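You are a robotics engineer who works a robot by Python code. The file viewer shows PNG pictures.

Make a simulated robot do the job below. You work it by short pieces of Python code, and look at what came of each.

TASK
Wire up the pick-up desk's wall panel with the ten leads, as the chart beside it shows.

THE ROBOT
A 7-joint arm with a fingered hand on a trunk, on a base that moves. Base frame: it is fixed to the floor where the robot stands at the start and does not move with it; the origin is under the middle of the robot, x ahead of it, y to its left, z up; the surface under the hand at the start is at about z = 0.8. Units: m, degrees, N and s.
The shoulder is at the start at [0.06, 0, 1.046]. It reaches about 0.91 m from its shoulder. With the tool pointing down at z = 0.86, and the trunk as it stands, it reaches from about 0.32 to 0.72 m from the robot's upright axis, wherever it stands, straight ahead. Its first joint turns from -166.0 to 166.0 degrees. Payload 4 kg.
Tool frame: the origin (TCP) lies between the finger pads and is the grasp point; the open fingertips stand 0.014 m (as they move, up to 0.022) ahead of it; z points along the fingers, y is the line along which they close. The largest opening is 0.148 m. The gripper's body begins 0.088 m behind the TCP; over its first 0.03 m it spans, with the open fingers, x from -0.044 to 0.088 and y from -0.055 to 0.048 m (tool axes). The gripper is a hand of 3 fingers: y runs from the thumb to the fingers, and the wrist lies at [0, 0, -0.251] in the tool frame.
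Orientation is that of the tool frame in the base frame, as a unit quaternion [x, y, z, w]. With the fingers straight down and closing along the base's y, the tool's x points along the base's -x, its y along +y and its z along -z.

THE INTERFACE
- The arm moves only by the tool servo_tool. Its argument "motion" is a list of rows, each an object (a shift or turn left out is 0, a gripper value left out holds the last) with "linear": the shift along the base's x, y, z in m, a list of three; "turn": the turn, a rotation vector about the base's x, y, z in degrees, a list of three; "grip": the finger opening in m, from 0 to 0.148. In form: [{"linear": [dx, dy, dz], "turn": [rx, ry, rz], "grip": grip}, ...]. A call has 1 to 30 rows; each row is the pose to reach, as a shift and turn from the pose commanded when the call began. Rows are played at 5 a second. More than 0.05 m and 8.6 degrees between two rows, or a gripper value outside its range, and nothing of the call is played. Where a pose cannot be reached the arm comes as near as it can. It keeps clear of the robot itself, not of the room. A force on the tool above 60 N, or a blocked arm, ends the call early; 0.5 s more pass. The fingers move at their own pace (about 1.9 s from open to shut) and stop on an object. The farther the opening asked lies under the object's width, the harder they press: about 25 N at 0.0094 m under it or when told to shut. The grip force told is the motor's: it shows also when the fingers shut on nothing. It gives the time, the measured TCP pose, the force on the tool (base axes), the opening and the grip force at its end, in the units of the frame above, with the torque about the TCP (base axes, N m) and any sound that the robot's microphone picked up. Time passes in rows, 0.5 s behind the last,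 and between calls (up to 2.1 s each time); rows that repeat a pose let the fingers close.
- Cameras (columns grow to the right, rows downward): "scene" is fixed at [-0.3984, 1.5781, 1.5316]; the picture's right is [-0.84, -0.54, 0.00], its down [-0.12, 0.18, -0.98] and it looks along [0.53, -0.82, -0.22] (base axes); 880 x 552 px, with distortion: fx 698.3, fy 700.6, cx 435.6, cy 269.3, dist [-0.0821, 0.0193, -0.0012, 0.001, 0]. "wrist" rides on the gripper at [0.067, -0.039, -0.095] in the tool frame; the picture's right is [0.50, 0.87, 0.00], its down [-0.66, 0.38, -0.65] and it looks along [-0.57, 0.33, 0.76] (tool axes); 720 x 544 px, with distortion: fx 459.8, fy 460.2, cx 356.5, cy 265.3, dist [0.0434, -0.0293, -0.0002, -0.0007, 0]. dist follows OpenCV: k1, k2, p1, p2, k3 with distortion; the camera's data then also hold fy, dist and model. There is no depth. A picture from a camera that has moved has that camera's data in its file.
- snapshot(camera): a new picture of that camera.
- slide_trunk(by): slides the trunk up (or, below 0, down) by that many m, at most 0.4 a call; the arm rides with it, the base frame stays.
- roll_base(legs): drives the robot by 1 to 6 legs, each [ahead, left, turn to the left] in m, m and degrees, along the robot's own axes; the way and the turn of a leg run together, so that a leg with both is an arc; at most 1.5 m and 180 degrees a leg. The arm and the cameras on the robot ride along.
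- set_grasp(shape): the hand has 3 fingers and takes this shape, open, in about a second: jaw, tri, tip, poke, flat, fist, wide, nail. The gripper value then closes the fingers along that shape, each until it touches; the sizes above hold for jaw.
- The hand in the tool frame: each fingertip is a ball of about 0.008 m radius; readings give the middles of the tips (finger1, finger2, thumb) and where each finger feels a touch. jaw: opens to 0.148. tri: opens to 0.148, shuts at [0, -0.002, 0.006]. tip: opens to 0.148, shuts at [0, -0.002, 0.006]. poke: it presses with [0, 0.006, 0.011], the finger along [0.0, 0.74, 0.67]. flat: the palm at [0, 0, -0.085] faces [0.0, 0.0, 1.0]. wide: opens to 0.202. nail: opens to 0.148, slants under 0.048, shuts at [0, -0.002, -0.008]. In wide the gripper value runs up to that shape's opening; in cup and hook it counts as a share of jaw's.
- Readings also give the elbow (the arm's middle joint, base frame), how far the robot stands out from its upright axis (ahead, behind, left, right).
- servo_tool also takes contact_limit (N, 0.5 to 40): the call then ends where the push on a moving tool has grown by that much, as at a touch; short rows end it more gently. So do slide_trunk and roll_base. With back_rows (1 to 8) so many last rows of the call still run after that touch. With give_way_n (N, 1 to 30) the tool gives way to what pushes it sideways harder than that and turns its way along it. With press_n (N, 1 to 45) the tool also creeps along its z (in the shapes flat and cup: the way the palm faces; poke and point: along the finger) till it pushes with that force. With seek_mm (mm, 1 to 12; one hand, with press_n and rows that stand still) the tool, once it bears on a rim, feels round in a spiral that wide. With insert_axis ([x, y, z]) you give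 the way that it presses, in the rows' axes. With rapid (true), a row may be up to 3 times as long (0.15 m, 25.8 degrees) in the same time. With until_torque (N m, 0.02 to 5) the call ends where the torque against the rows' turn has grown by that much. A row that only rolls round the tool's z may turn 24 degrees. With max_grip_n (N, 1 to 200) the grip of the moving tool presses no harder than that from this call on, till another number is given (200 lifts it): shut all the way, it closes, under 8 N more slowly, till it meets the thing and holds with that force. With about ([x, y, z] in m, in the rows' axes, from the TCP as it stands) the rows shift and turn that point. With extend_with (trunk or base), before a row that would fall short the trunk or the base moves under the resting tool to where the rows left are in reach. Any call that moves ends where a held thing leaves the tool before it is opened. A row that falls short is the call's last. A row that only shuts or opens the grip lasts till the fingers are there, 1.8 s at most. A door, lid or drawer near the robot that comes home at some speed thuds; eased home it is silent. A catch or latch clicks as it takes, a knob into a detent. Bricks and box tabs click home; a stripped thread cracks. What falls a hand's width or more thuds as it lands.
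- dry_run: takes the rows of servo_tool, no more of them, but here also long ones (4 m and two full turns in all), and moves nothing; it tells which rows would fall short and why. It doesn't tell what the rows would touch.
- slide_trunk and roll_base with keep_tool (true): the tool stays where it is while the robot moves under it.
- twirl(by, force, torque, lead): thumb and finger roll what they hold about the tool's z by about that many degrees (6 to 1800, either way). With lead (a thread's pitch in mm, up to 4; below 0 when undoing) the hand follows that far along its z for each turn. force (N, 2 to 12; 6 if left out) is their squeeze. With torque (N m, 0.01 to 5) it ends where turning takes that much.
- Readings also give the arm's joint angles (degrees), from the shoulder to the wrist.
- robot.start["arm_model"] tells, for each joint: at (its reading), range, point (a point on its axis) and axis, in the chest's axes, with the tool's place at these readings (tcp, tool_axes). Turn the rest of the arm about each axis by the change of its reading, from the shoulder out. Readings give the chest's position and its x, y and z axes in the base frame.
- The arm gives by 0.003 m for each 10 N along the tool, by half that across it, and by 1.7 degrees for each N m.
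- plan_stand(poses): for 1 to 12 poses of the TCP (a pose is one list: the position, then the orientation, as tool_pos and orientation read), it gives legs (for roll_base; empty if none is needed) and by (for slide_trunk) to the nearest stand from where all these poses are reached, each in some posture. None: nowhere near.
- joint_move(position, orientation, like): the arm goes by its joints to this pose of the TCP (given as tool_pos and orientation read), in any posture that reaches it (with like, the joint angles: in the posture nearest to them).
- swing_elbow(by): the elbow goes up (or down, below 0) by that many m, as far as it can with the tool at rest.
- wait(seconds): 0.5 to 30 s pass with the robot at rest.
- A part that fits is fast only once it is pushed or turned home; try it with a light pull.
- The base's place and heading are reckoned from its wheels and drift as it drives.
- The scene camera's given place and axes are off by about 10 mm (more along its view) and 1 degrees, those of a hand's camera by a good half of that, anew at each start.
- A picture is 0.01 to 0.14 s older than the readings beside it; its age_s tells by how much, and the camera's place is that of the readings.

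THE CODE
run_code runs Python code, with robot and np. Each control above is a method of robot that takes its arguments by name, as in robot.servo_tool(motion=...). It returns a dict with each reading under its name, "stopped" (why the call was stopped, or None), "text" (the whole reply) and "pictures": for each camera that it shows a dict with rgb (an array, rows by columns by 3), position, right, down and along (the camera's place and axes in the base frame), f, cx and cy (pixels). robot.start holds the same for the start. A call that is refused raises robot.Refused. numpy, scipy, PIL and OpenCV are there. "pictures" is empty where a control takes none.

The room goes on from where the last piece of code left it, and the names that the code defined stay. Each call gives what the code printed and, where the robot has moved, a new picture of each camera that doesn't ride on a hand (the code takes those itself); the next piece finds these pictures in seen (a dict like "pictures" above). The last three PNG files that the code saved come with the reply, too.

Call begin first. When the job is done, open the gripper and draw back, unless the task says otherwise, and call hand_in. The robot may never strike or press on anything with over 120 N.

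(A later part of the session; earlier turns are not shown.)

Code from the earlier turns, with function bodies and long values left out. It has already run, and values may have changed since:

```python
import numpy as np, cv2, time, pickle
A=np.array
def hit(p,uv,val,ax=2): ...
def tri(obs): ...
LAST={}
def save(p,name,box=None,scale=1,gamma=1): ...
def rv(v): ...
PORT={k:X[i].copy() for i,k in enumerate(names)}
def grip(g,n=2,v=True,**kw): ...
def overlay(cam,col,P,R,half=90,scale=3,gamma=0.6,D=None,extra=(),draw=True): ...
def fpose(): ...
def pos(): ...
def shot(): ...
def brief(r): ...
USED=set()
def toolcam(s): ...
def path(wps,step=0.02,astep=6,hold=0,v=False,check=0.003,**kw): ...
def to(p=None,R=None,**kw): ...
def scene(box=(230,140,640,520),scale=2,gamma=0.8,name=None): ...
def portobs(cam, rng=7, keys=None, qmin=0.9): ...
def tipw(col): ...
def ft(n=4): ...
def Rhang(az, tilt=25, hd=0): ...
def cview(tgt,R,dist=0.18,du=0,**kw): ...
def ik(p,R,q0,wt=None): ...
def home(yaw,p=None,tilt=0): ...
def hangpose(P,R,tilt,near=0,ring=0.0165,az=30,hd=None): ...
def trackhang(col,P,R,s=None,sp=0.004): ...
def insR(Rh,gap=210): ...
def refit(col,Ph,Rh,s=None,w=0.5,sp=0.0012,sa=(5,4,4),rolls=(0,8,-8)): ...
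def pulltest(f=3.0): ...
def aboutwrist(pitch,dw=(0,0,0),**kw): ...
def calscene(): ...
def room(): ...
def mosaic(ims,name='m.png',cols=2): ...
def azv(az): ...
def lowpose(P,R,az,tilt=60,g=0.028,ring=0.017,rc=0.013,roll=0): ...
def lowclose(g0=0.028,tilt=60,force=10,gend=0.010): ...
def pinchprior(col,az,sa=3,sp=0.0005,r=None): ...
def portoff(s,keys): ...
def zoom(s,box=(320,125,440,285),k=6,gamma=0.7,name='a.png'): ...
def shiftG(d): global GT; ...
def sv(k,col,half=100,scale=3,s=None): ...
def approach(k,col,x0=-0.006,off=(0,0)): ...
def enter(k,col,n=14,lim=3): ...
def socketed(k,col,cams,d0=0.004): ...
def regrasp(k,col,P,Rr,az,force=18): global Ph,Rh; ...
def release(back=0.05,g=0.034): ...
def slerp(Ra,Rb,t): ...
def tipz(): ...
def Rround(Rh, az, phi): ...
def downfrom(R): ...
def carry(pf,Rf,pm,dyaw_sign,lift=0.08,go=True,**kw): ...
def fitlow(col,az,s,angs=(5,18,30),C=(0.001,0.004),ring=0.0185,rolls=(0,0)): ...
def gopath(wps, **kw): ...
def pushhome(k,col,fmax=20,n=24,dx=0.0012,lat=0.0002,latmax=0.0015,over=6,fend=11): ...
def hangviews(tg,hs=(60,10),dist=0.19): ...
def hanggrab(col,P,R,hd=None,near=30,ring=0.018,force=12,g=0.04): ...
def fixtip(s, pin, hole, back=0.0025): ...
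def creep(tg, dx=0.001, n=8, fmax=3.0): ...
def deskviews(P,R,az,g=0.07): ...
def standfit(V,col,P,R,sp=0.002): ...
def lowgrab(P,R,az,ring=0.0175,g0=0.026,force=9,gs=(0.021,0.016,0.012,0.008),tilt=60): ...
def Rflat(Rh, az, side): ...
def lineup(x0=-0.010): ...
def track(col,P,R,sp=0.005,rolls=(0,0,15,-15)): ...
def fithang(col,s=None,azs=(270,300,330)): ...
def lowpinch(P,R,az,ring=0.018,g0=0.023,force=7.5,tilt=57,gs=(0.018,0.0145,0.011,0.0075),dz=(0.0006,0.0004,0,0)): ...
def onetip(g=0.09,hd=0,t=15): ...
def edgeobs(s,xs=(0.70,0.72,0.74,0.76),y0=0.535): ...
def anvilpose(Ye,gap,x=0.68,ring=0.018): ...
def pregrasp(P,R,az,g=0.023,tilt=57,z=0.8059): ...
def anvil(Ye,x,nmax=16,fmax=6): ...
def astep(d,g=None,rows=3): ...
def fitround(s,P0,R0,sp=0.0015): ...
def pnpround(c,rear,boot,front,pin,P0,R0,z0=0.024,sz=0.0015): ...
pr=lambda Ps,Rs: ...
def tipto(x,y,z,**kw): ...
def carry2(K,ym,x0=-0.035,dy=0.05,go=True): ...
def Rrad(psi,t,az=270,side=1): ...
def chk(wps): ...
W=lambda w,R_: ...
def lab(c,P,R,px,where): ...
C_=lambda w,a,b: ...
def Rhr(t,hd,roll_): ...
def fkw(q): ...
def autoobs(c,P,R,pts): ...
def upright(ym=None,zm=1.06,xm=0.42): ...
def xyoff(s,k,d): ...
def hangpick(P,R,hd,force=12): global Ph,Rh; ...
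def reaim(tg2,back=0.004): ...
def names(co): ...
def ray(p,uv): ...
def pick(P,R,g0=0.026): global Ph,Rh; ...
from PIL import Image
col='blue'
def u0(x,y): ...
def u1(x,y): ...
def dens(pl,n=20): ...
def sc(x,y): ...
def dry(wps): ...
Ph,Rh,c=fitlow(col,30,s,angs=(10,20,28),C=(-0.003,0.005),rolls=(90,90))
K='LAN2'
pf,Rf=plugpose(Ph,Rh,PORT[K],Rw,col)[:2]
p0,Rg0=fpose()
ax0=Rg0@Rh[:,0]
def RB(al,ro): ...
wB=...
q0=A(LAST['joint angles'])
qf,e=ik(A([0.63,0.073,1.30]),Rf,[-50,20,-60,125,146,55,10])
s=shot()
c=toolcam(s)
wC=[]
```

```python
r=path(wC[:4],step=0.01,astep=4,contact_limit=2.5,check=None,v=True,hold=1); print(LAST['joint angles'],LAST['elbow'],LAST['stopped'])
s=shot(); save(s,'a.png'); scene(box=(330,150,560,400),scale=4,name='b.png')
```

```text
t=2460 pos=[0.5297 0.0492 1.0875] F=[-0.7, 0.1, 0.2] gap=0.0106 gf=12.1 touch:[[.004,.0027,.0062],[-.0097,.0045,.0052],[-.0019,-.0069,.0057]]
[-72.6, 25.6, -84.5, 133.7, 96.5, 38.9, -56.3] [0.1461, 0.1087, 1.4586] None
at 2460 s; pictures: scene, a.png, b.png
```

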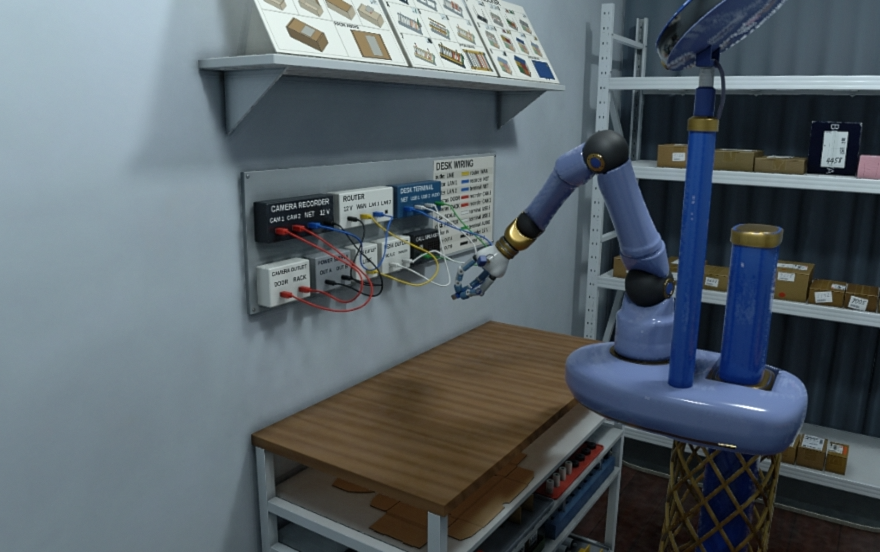

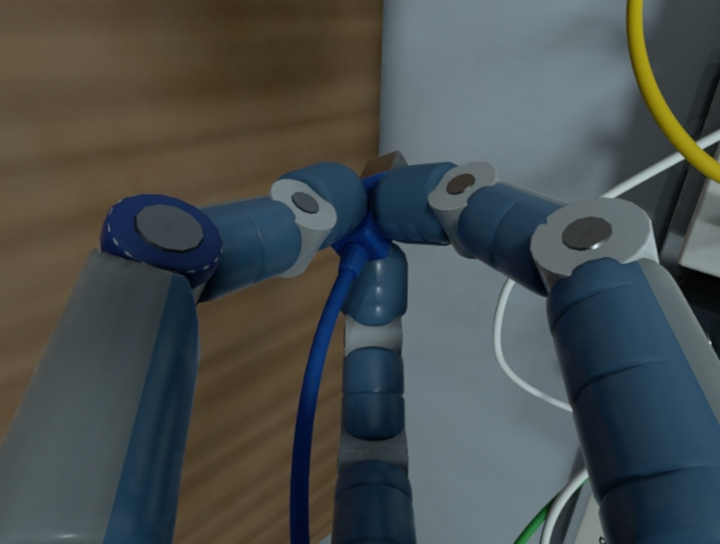

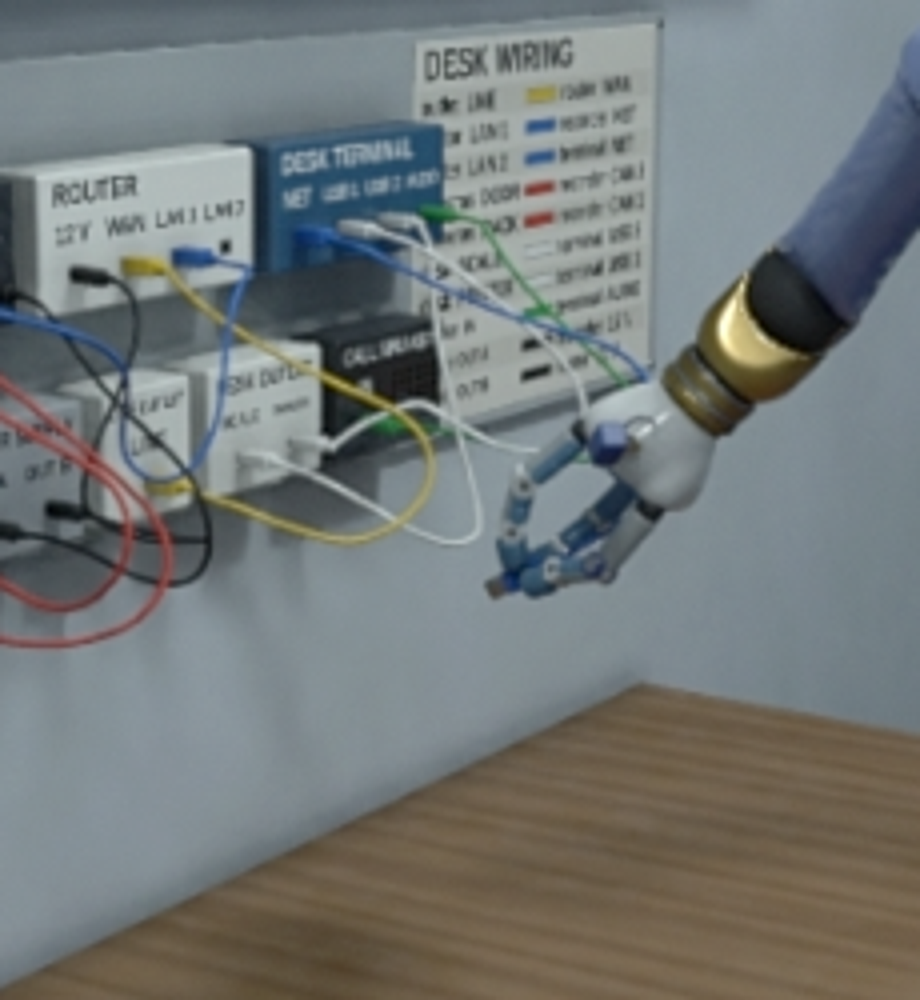

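```python
r=path(wC[4:6],step=0.01,astep=4,contact_limit=2.5,check=None,v=True,hold=2); print(LAST['joint angles'],LAST['elbow'],LAST['stopped'])
s=shot(); save(s,'a.png'); scene(box=(330,150,560,400),scale=4,name='b.png')
```

```text
t=2466 pos=[0.5547 0.0658 1.2349] F=[0.01, -0.18, 0.28] gap=0.0107 gf=11.6 touch:[[.0033,.0017,.0059],[-.0101,.0034,.0047],[-.0021,-.0057,.0061]]
[-97.7, 15.2, -111.4, 136.0, 119.9, 48.3, -13.0] [0.0869, 0.0588, 1.4869] None
at 2466 s; pictures: scene, a.png, b.png
```

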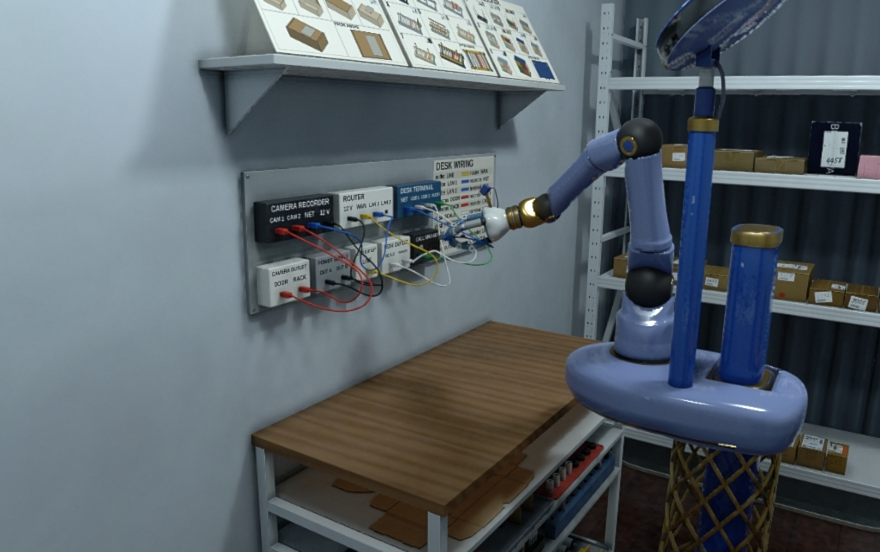

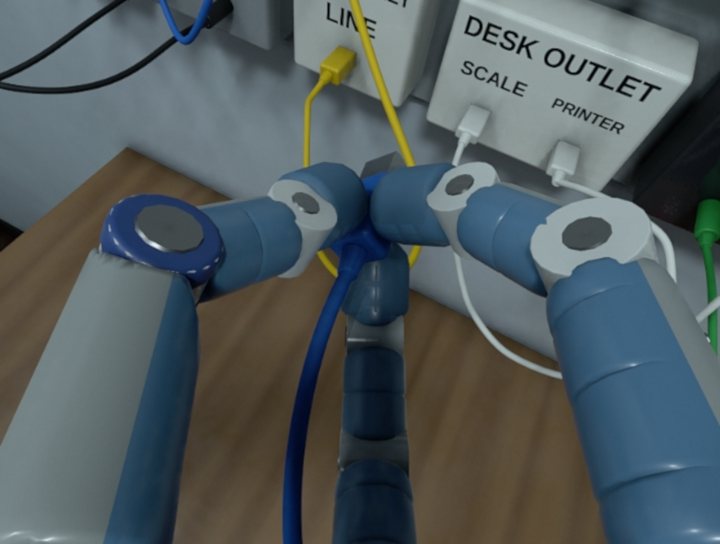

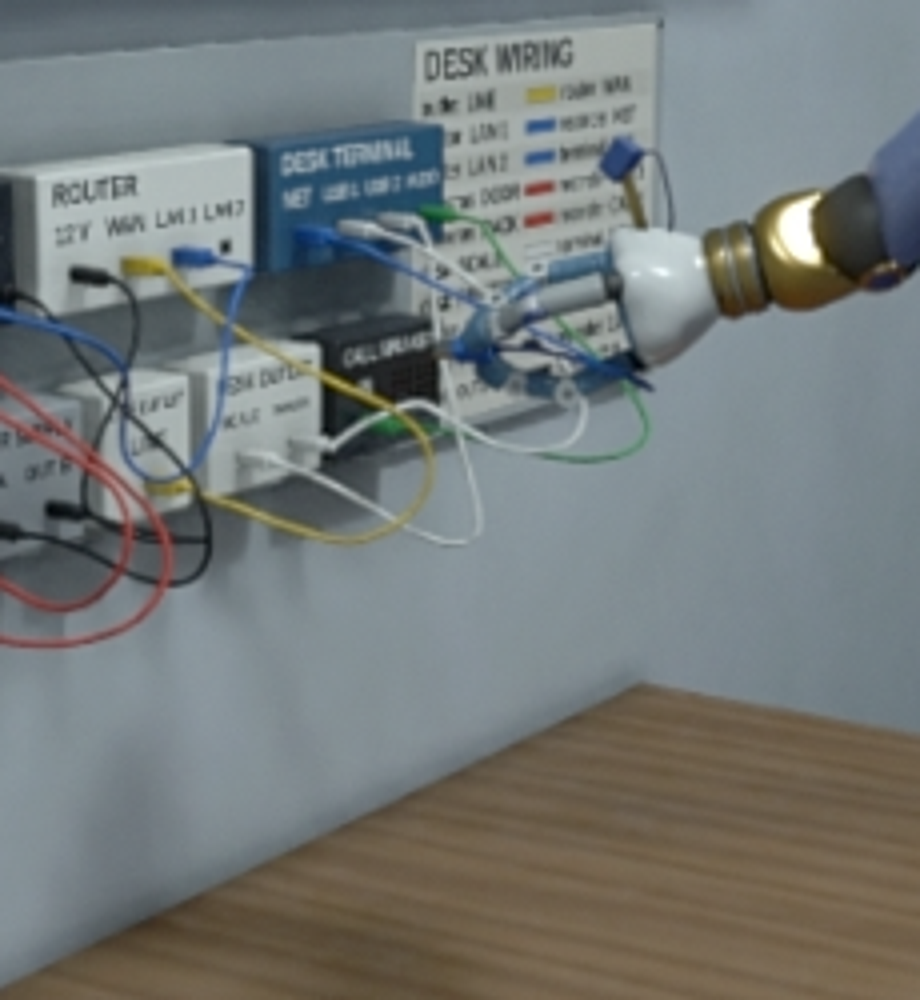

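```python
r=path([(A([0.595,0.066,1.295]),wC[6][1]),(A([0.64,0.073,1.29]),Rf)],step=0.01,astep=4,contact_limit=2.5,check=None,v=True,hold=2); print(LAST['joint angles'],LAST['elbow'],LAST['stopped'])
s=shot(); save(s,'a.png'); scene(box=(330,150,560,400),scale=4,name='b.png')
```

```text
t=2472 pos=[0.6397 0.0736 1.2891] F=[0.6, 0.07, -0.45] gap=0.0107 gf=12.2 touch:[[.003,.0017,.0051],[-.0088,.0044,.0048],[-.0009,-.0055,.0058]]
[-116.3, -17.9, -111.3, 124.6, 152.4, 37.9, -23.9] [0.14, -0.1116, 1.4749] None
at 2472 s; pictures: scene, a.png, b.png
```

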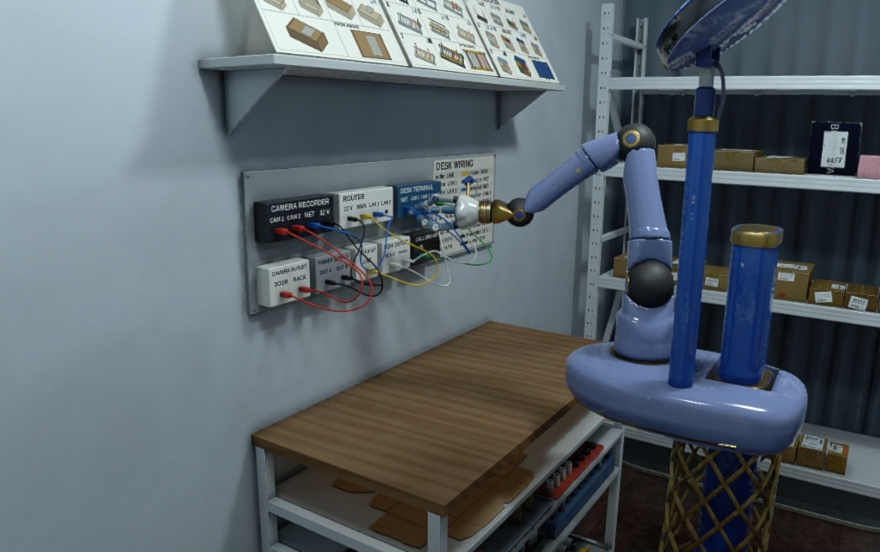

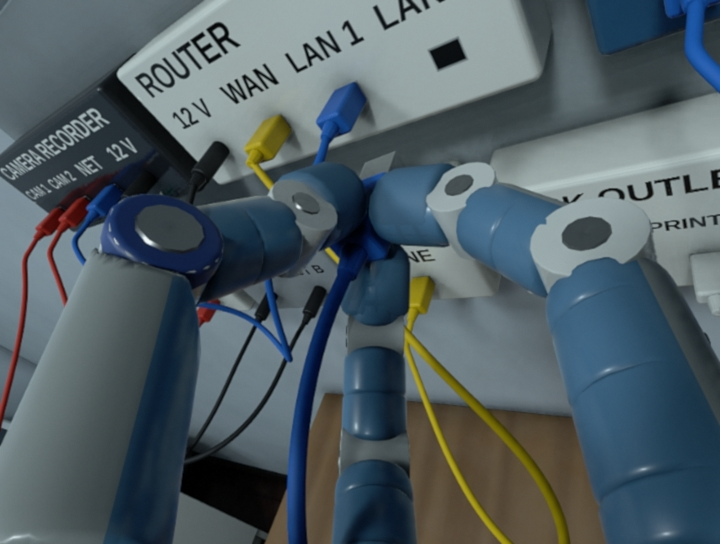

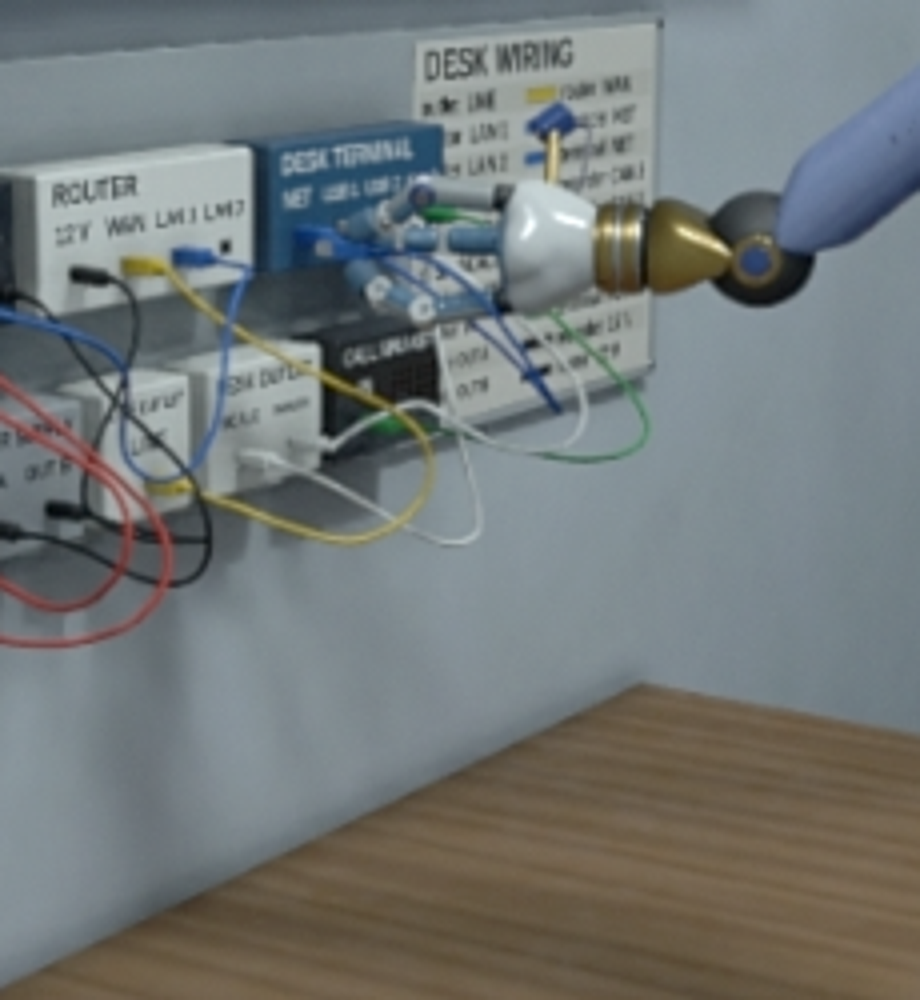

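```python
o=portobs(s,25,keys=[K],qmin=0.7); dd=hit(s,o[K],PORT[K][0],0)-PORT[K]; print(o,dd*1000)
P3,R3,c=fitlow(col,30,s,angs=(14,24),C=(-0.004,0.005),rolls=(90,90)); print(P3,R3)
im1=overlay(c,col,P3,R3,half=75,scale=6,gamma=0.6); im1.save('a.png')
```

```text
{'LAN2': array([447.1696,  54.2358])} [ 0.   -1.68  1.84]
in hand [0.001  0.0025 0.0221] [0.291 0.134 0.947] [ 0.828  0.461 -0.319] [0.45, 0.45]
[0.001  0.0025 0.0221] [[ 0.2906  0.828  -0.4796]
 [ 0.1344  0.461   0.8772]
 [ 0.9474 -0.3193  0.0227]]
at 2472 s; pictures: a.png
```

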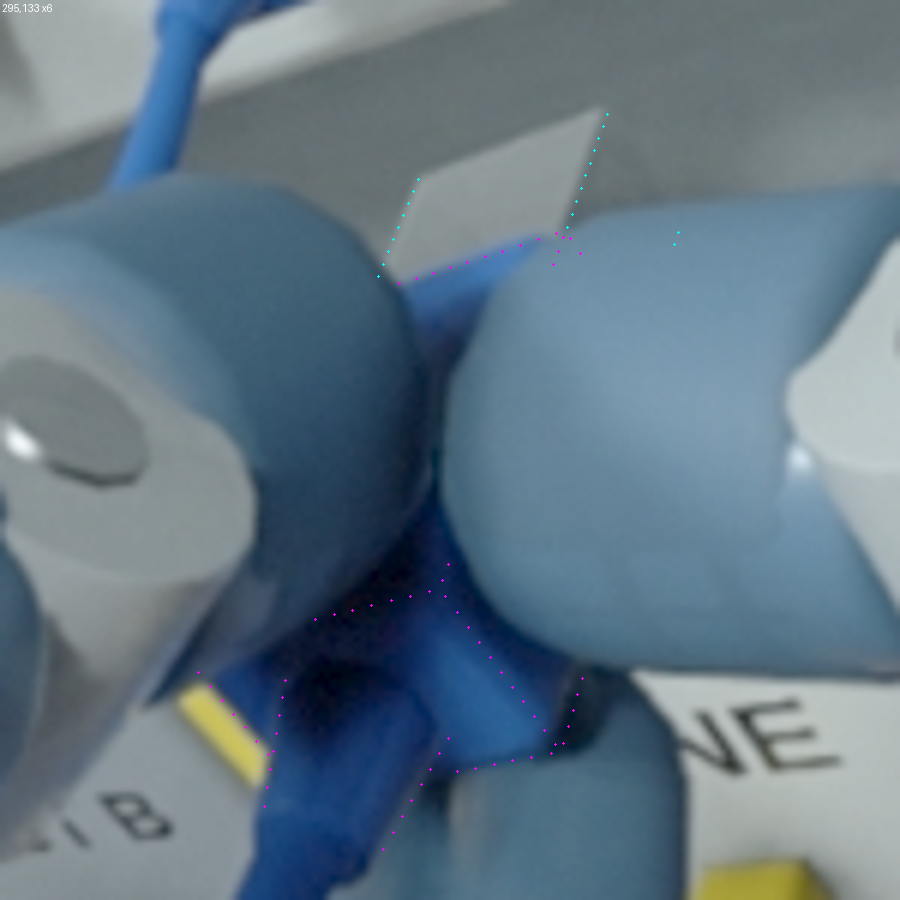

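```python
Ph,Rh=P3,R3; Rw=Rflat(Rh,30,[0,-1,0]); sA,oA=s,o[K]; print(xyoff(s,K,dd)*1000)
approach(K,col,x0=-0.025); print(brief(LAST),LAST['joint angles'])
sB=shot(); oB=portobs(sB,20,keys=[K],qmin=0.7); print(oB); dd=hit(sB,oB[K],PORT[K][0],0)-PORT[K]; print(dd*1000, xyoff(sB,K,dd)*1000)
t_=tri([(sA,oA),(sB,oB[K])]); print((t_[0]-PORT[K])*1000,t_[1])
sv(K,col,s=sB,half=120,scale=4).save('a.png')
```

```text
[4.6043 0.0403 0.    ]
tip-port [-24.5   0.2  -0.6]
t=2474 pos=[0.6878 0.0727 1.2816] F=[-0.4, 0.4, 0.7] gap=0.0107 gf=11.9 touch:[[.0037,.0021,.0045],[-.0085,.0045,.0051],[-.002,-.006,.0058]] [-128.6, -25.9, -119.5, 116.2, 159.0, 35.0, -34.2]
{'LAN2': array([406.6582, 110.8698])}
[ 0.   -2.    0.92] [ 1.9134 -1.0758  0.    ]
[-1.7367 -2.5864  2.1464] [array([1. , 0.6]), array([-1.2, -0.7])]
at 2474 s; pictures: scene, a.png
```

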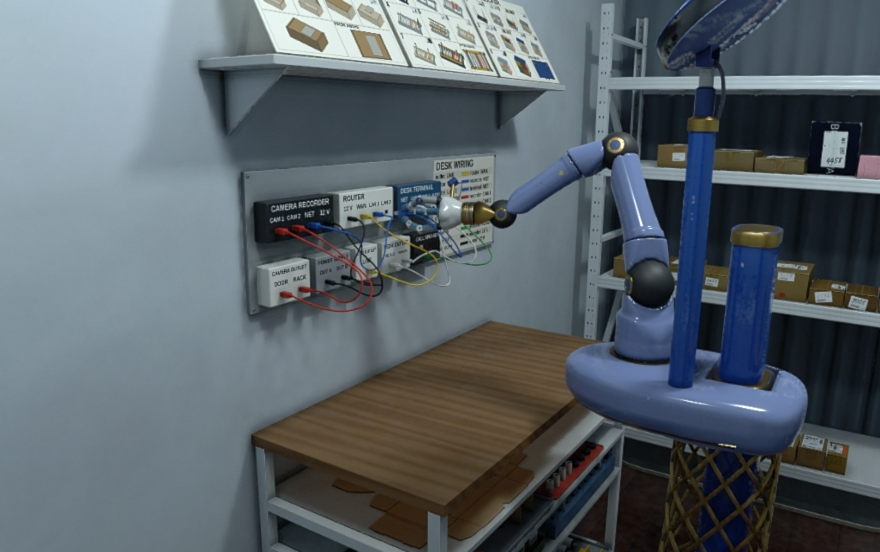

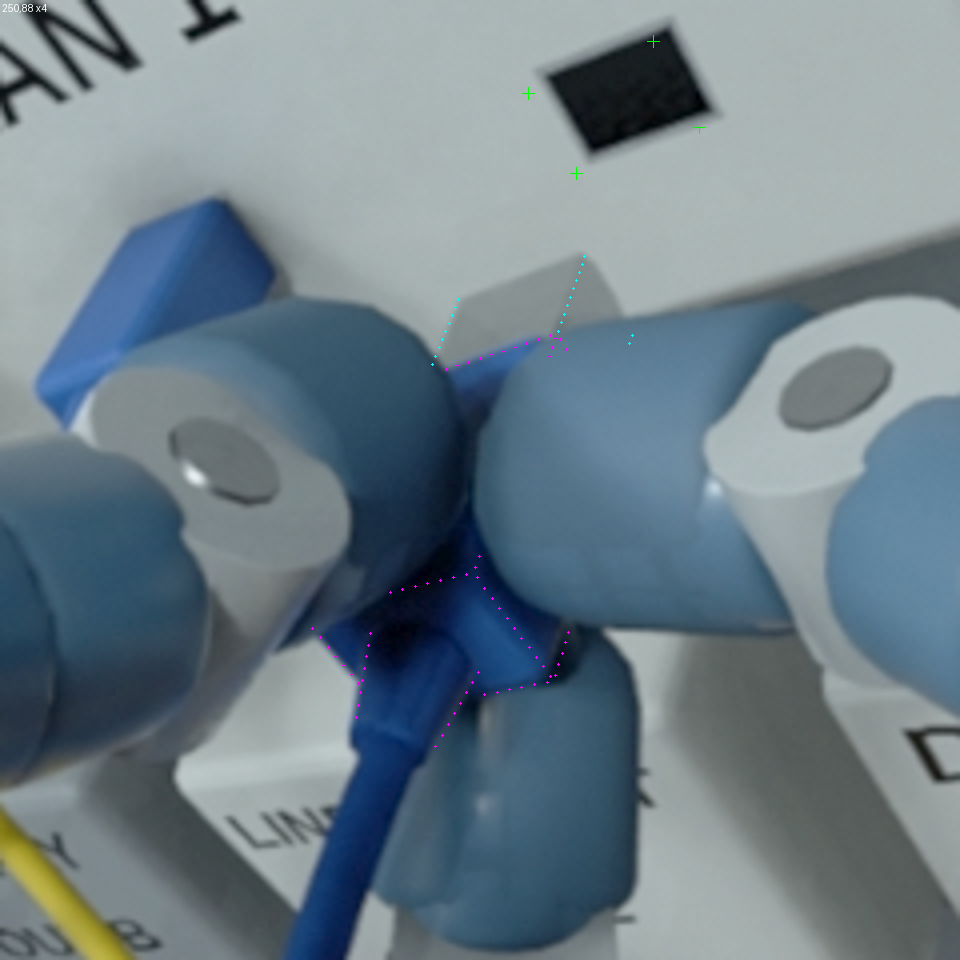

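```python
shiftG(dd)
tg,im=lineup(x0=-0.010); print(brief(LAST),LAST['joint angles']); print((tipw(col)-PORT[K])*1000)
s=shot(); sv(K,col,s=s,half=75,scale=6).save('a.png')
```

```text
tip-port [-9.7 -0.4  0.2]
port offsets {'LAN2': array([-0.7,  1.2])}
t=2477 pos=[0.7082 0.0734 1.2808] F=[0.5, -0.4, 0.1] gap=0.0107 gf=11.7 touch:[[.0025,.0021,.0049],[-.009,.0037,.0051],[-.0025,-.0065,.0055]] [-131.6, -29.2, -121.3, 111.9, 158.9, 33.6, -36.4]
[-4.1238  0.8924 -0.9748]
at 2477 s; pictures: scene, a.png
```

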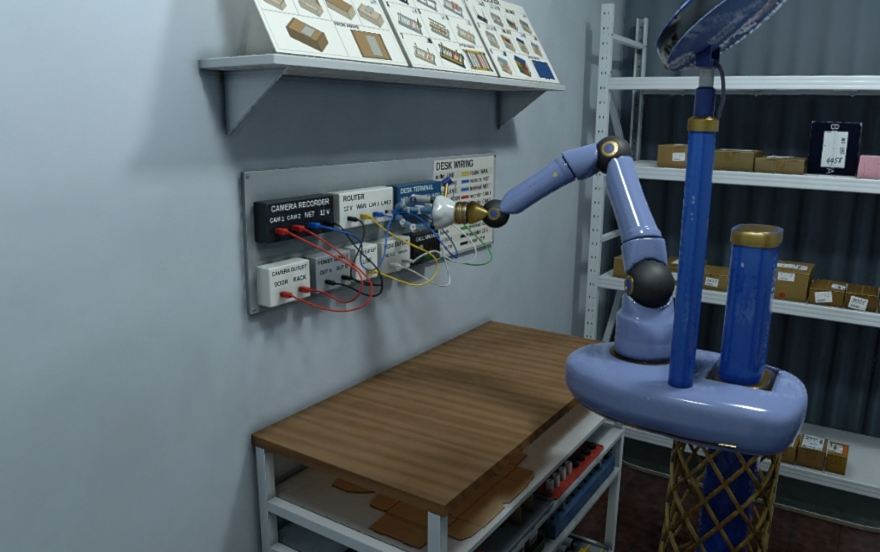

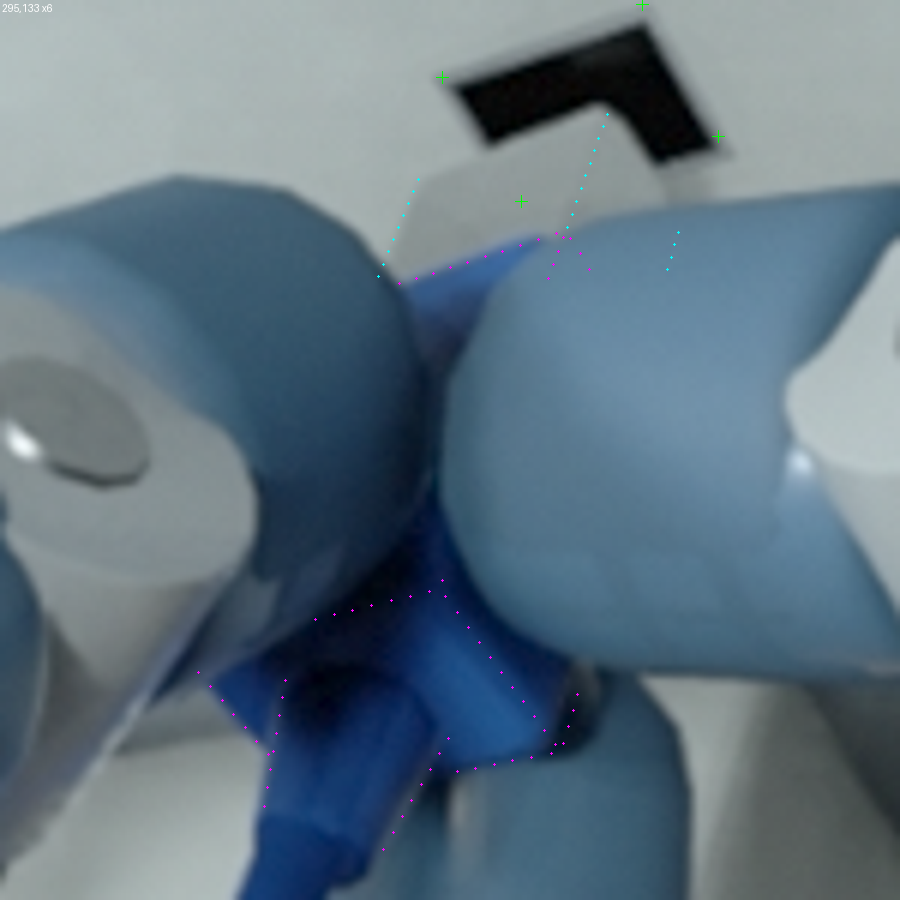

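```python
tg=pos()+(PORT[K]-tipw(col))+[0,0,-0.0006]
reaim(tg,back=0.0)
creep(tg,n=11,fmax=3.5)
s=shot(); sv(K,col,s=s,half=75,scale=6).save('a.png'); print((tipw(col)-PORT[K])*1000,brief(LAST))
```

```text
left [ 4.7  0.7 -0.6]
-3.8,-0.2,0.5:-0.3 | -1.9,-0.2,-0.5:0.1 | -0.1,-1.1,-0.6:-0.2 | -0.6,-1.2,0.1:0.0 | 0.4,-0.2,0.3:0.1 | 1.5,1.0,-0.1:-0.3 | 1.5,1.2,0.2:0.5 | 3.7,-0.1,0.2:-0.1 | 4.1,-0.7,1.3:0.1 | 4.5,-0.2,-0.1:1.6 | 5.0,-0.0,-1.3:4.7
[ 4.9741  0.0127 -1.9711] t=2488 pos=[0.7173 0.0725 1.2798] F=[-4.71, 0.0, -0.34] gap=0.0108 gf=12.3 touch:[[.0033,.0032,.006],[-.009,.0042,.0048],[-.002,-.0053,.005]]
at 2488 s; pictures: scene, a.png
```

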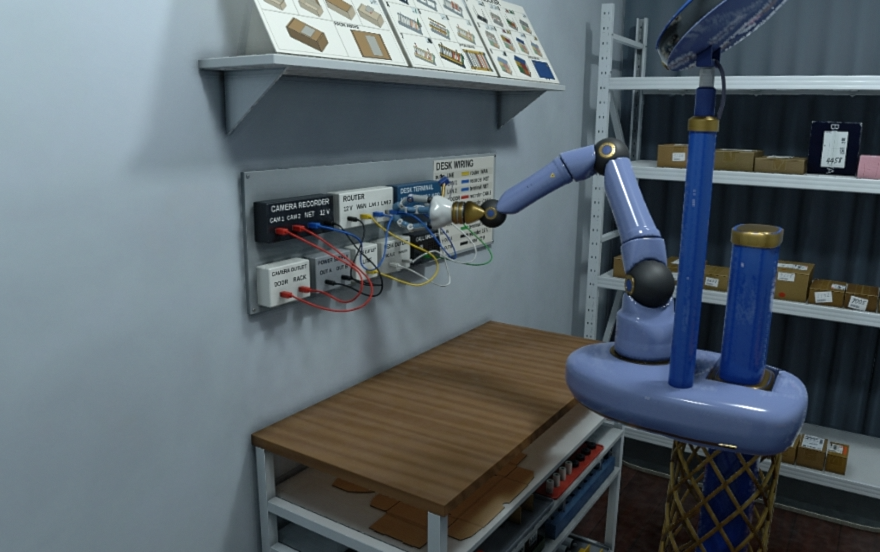

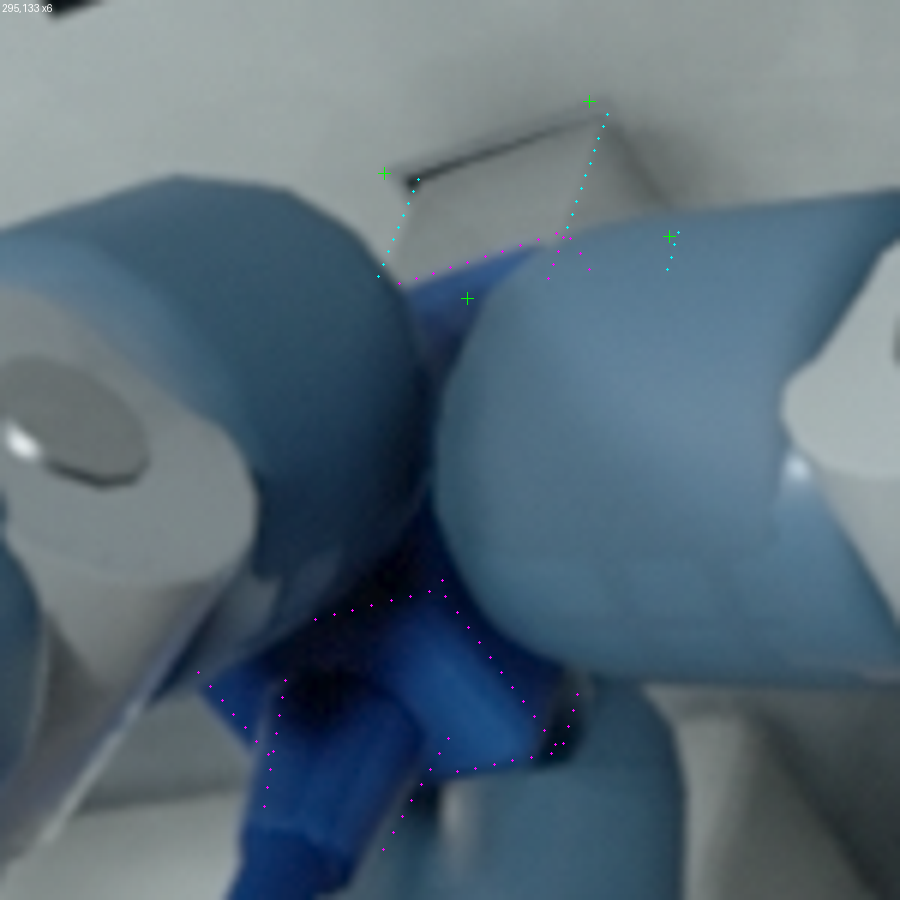

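```python
a=s['rgb'][140:185,350:420].astype(float); a=np.clip((a-40)/(190-40),0,1)*255
Image.fromarray(a.astype(np.uint8)).resize((70*14,45*14),Image.BICUBIC).save('a.png')
print(s['position']-PORT[K], LAST['torque'])
```

```text
[-0.1117 -0.0694  0.0663] [0.0, 0.04, 0.0]
at 2488 s; pictures: a.png
```

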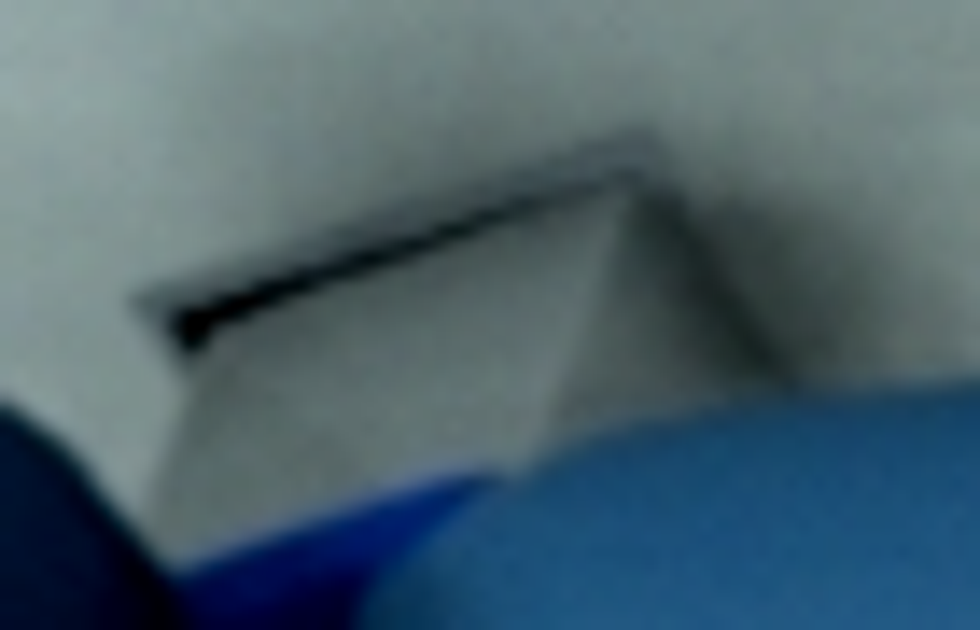

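```python
tg=pos()+(PORT[K]+[0.004,0.0012,-0.0023]-tipw(col))
reaim(tg,back=0.0045)
s=shot(); im1=sv(K,col,s=s,half=75,scale=4)
creep(tg,n=10,fmax=3.5)
s=shot(); mosaic([im1,sv(K,col,s=s,half=75,scale=4)],'m.png'); print((tipw(col)-PORT[K])*1000,brief(LAST))
```

```text
left [ 2.4 -0.2 -0.4]
-1.0,0.3,0.4:0.1 | -0.4,-0.6,0.5:-0.1 | 0.6,-0.1,-0.7:0.1 | 1.0,0.2,0.3:0.1 | 2.4,-0.7,0.7:0.4 | 2.9,0.3,0.6:1.3 | 3.2,-0.5,-0.4:2.4 | 4.3,0.0,0.4:3.7
[ 8.3364  1.2299 -1.841 ] t=2495 pos=[0.7207 0.0737 1.2799] F=[-3.73, -0.58, -0.44] gap=0.0106 gf=12.3 touch:[[.0028,.0018,.0052],[-.0085,.0049,.0049],[-.0023,-.0046,.0058]]
at 2495 s; pictures: scene, m.png
```

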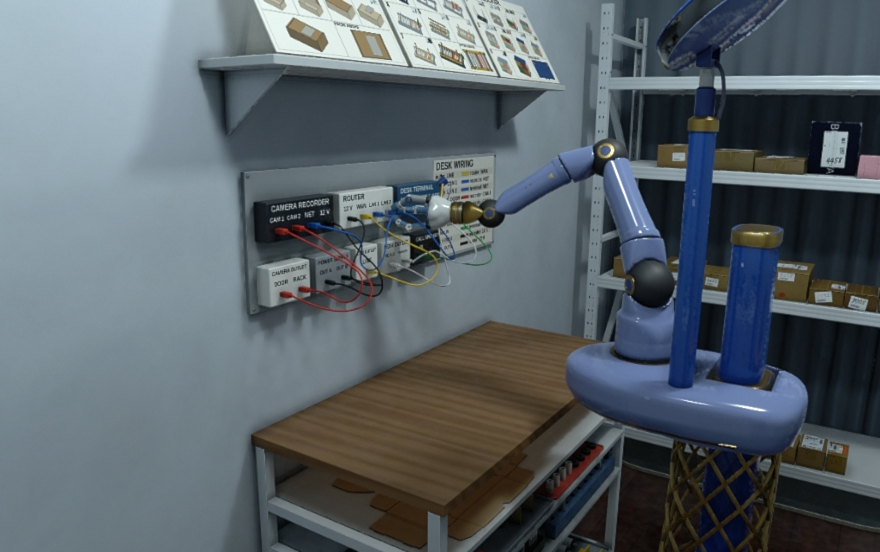

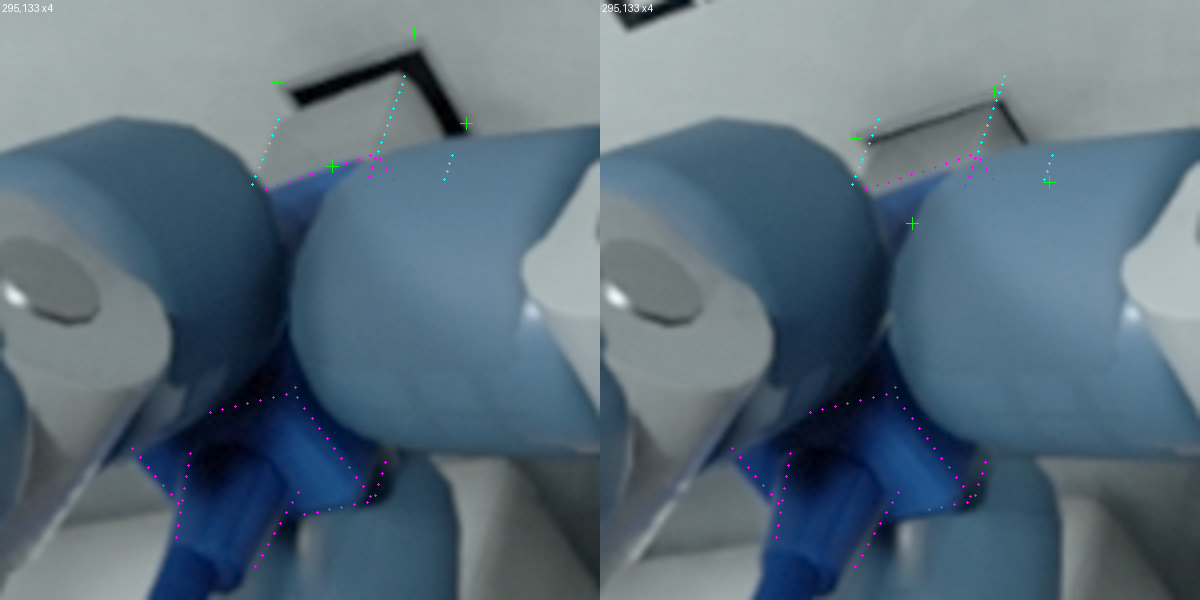

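```python
grip(0,n=2,max_grip_n=15)
ok=pushhome(K,col,fmax=20,n=22,over=11,fend=13); print(ok)
s=shot(); sv(K,col,half=100,scale=4,s=s).save('a.png')
```

```text
t=2495 pos=[0.7208 0.0736 1.2799] F=[-3.82, -0.81, -0.55] gap=0.0104 gf=14.7 touch:[[.0011,.003,.0057],[-.0093,.0056,.0048],[-.0013,-.0047,.0046]]
8.5:4(-1.5,-0.4) | 10.1:3(-1.4,-0.4) | 11.7:5(-1.2,-0.6) | 12.2:7(-1.4,-1.2) | 11.9:8(-0.7,-1.6) | 12.6:10(-1.0,-1.5) | 14.3:11(-1.5,-0.3) | 14.2:12(-1.1,-0.1) | 16.6:10(-0.6,-1.4) | 17.9:10(-1.2,-0.1) heard: snap | 18.1:10(-0.7,-0.3) | 18.6:13(0.2,-1.8) | 18.7:15(-0.8,-1.7)
t=2504 pos=[0.731  0.0727 1.2804] F=[-15.2, -0.79, -1.72] gap=0.0103 gf=15.1 touch:[[.0013,.0031,.0079],[-.0096,.0045,.0049],[-.0018,-.0049,.0051]]
True
at 2504 s; pictures: scene, a.png
```

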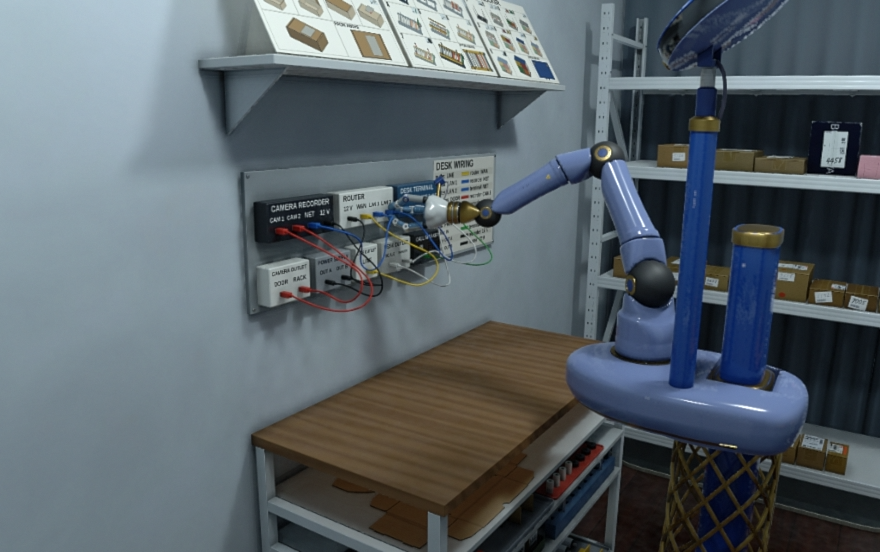

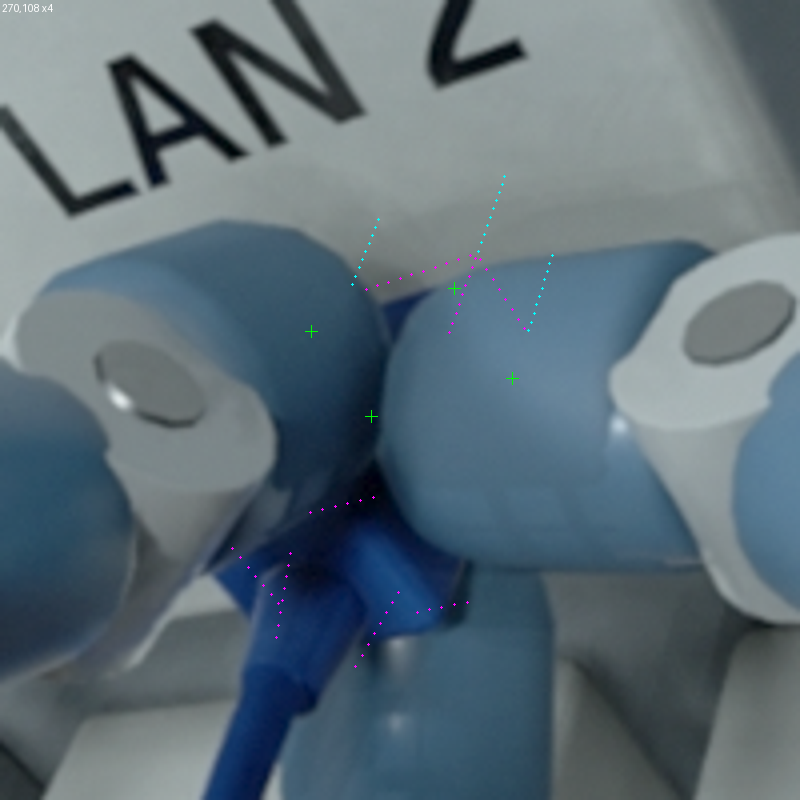

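```python
pulltest(2.0); r=release(back=0.02,g=0.036); USED.add(K)
s=shot(); save(s,'a.png'); scene(box=(330,150,560,400),scale=4,name='b.png'); print(LAST['joint angles'])
```

```text
pull -0.3:-10.9 | -0.4:-5.6 | -0.7:-2.9 | -0.3:-0.7 | -0.7:2.8
t=2511 pos=[0.7108 0.0747 1.2781] F=[-0.5, 0.9, -0.2] gap=0.0368 gf=0.1
[-132.1, -30.0, -121.3, 111.4, 159.3, 33.6, -37.4]
at 2511 s; pictures: scene, a.png, b.png
```

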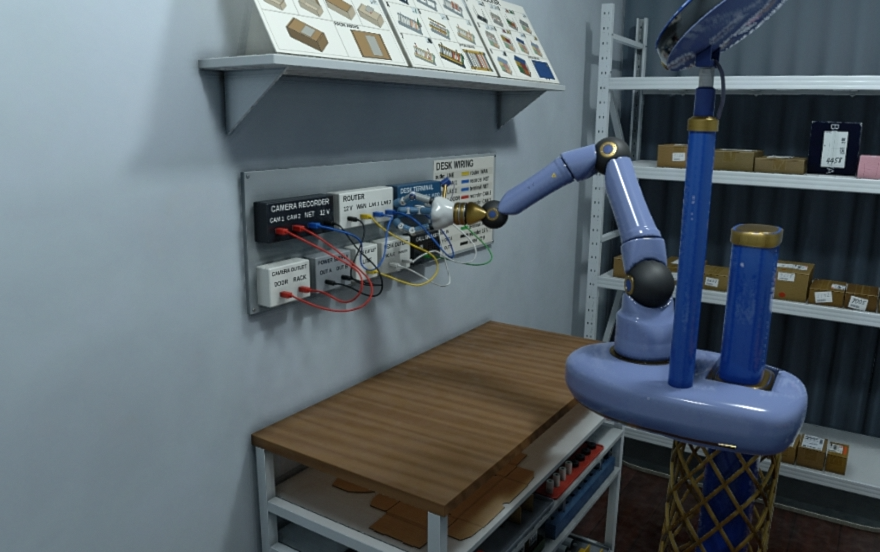

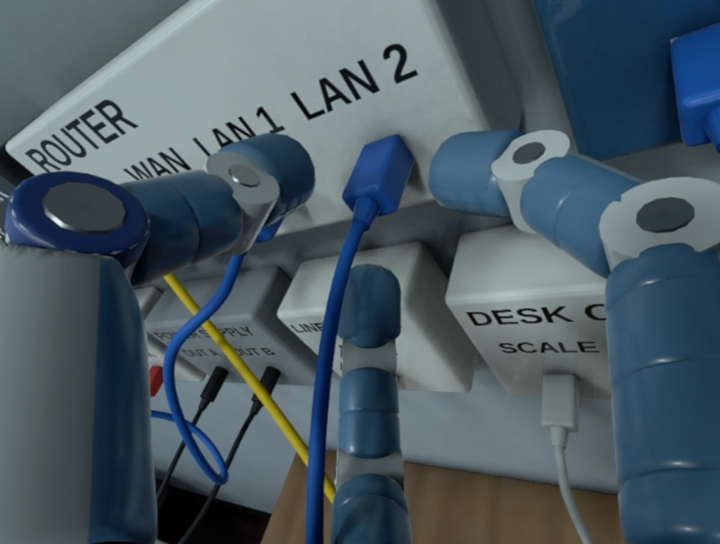

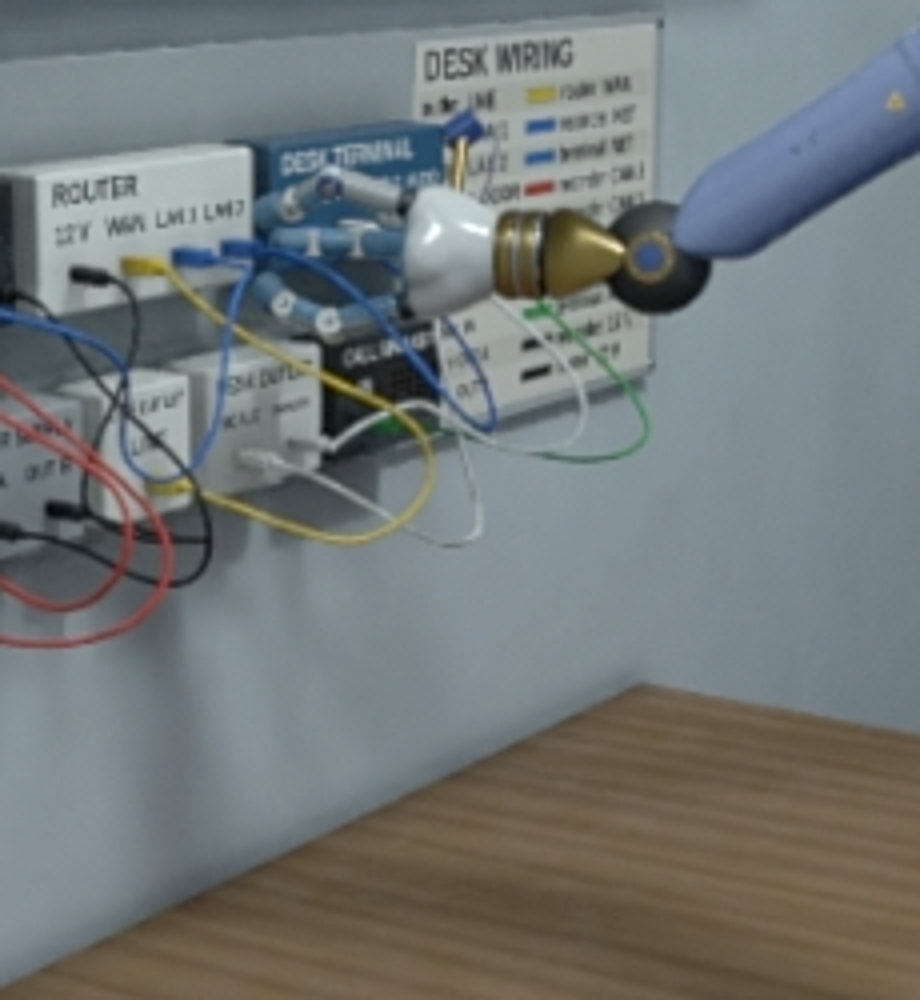

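```python
r=to(pos()+[-0.035,-0.022,0.005],step=0.006,contact_limit=2.5,check=None,v=True)
if not LAST['stopped']: r=to(pos()+[-0.04,-0.008,0.045],step=0.008,contact_limit=2.5,check=None,v=True)
s=shot(); save(s,'a.png'); scene(box=(330,150,560,400),scale=4,name='b.png'); print(LAST['joint angles'])
```

```text
t=2513 pos=[0.6764 0.052  1.2824] F=[0.1, -0.4, -0.3] gap=0.0368 gf=0.0
t=2516 pos=[0.6354 0.0434 1.3282] F=[1.0, -0.5, -0.4] gap=0.0368 gf=0.1
[-100.4, -13.0, -100.5, 122.0, 143.8, 34.4, -11.6]
at 2516 s; pictures: scene, a.png, b.png
```

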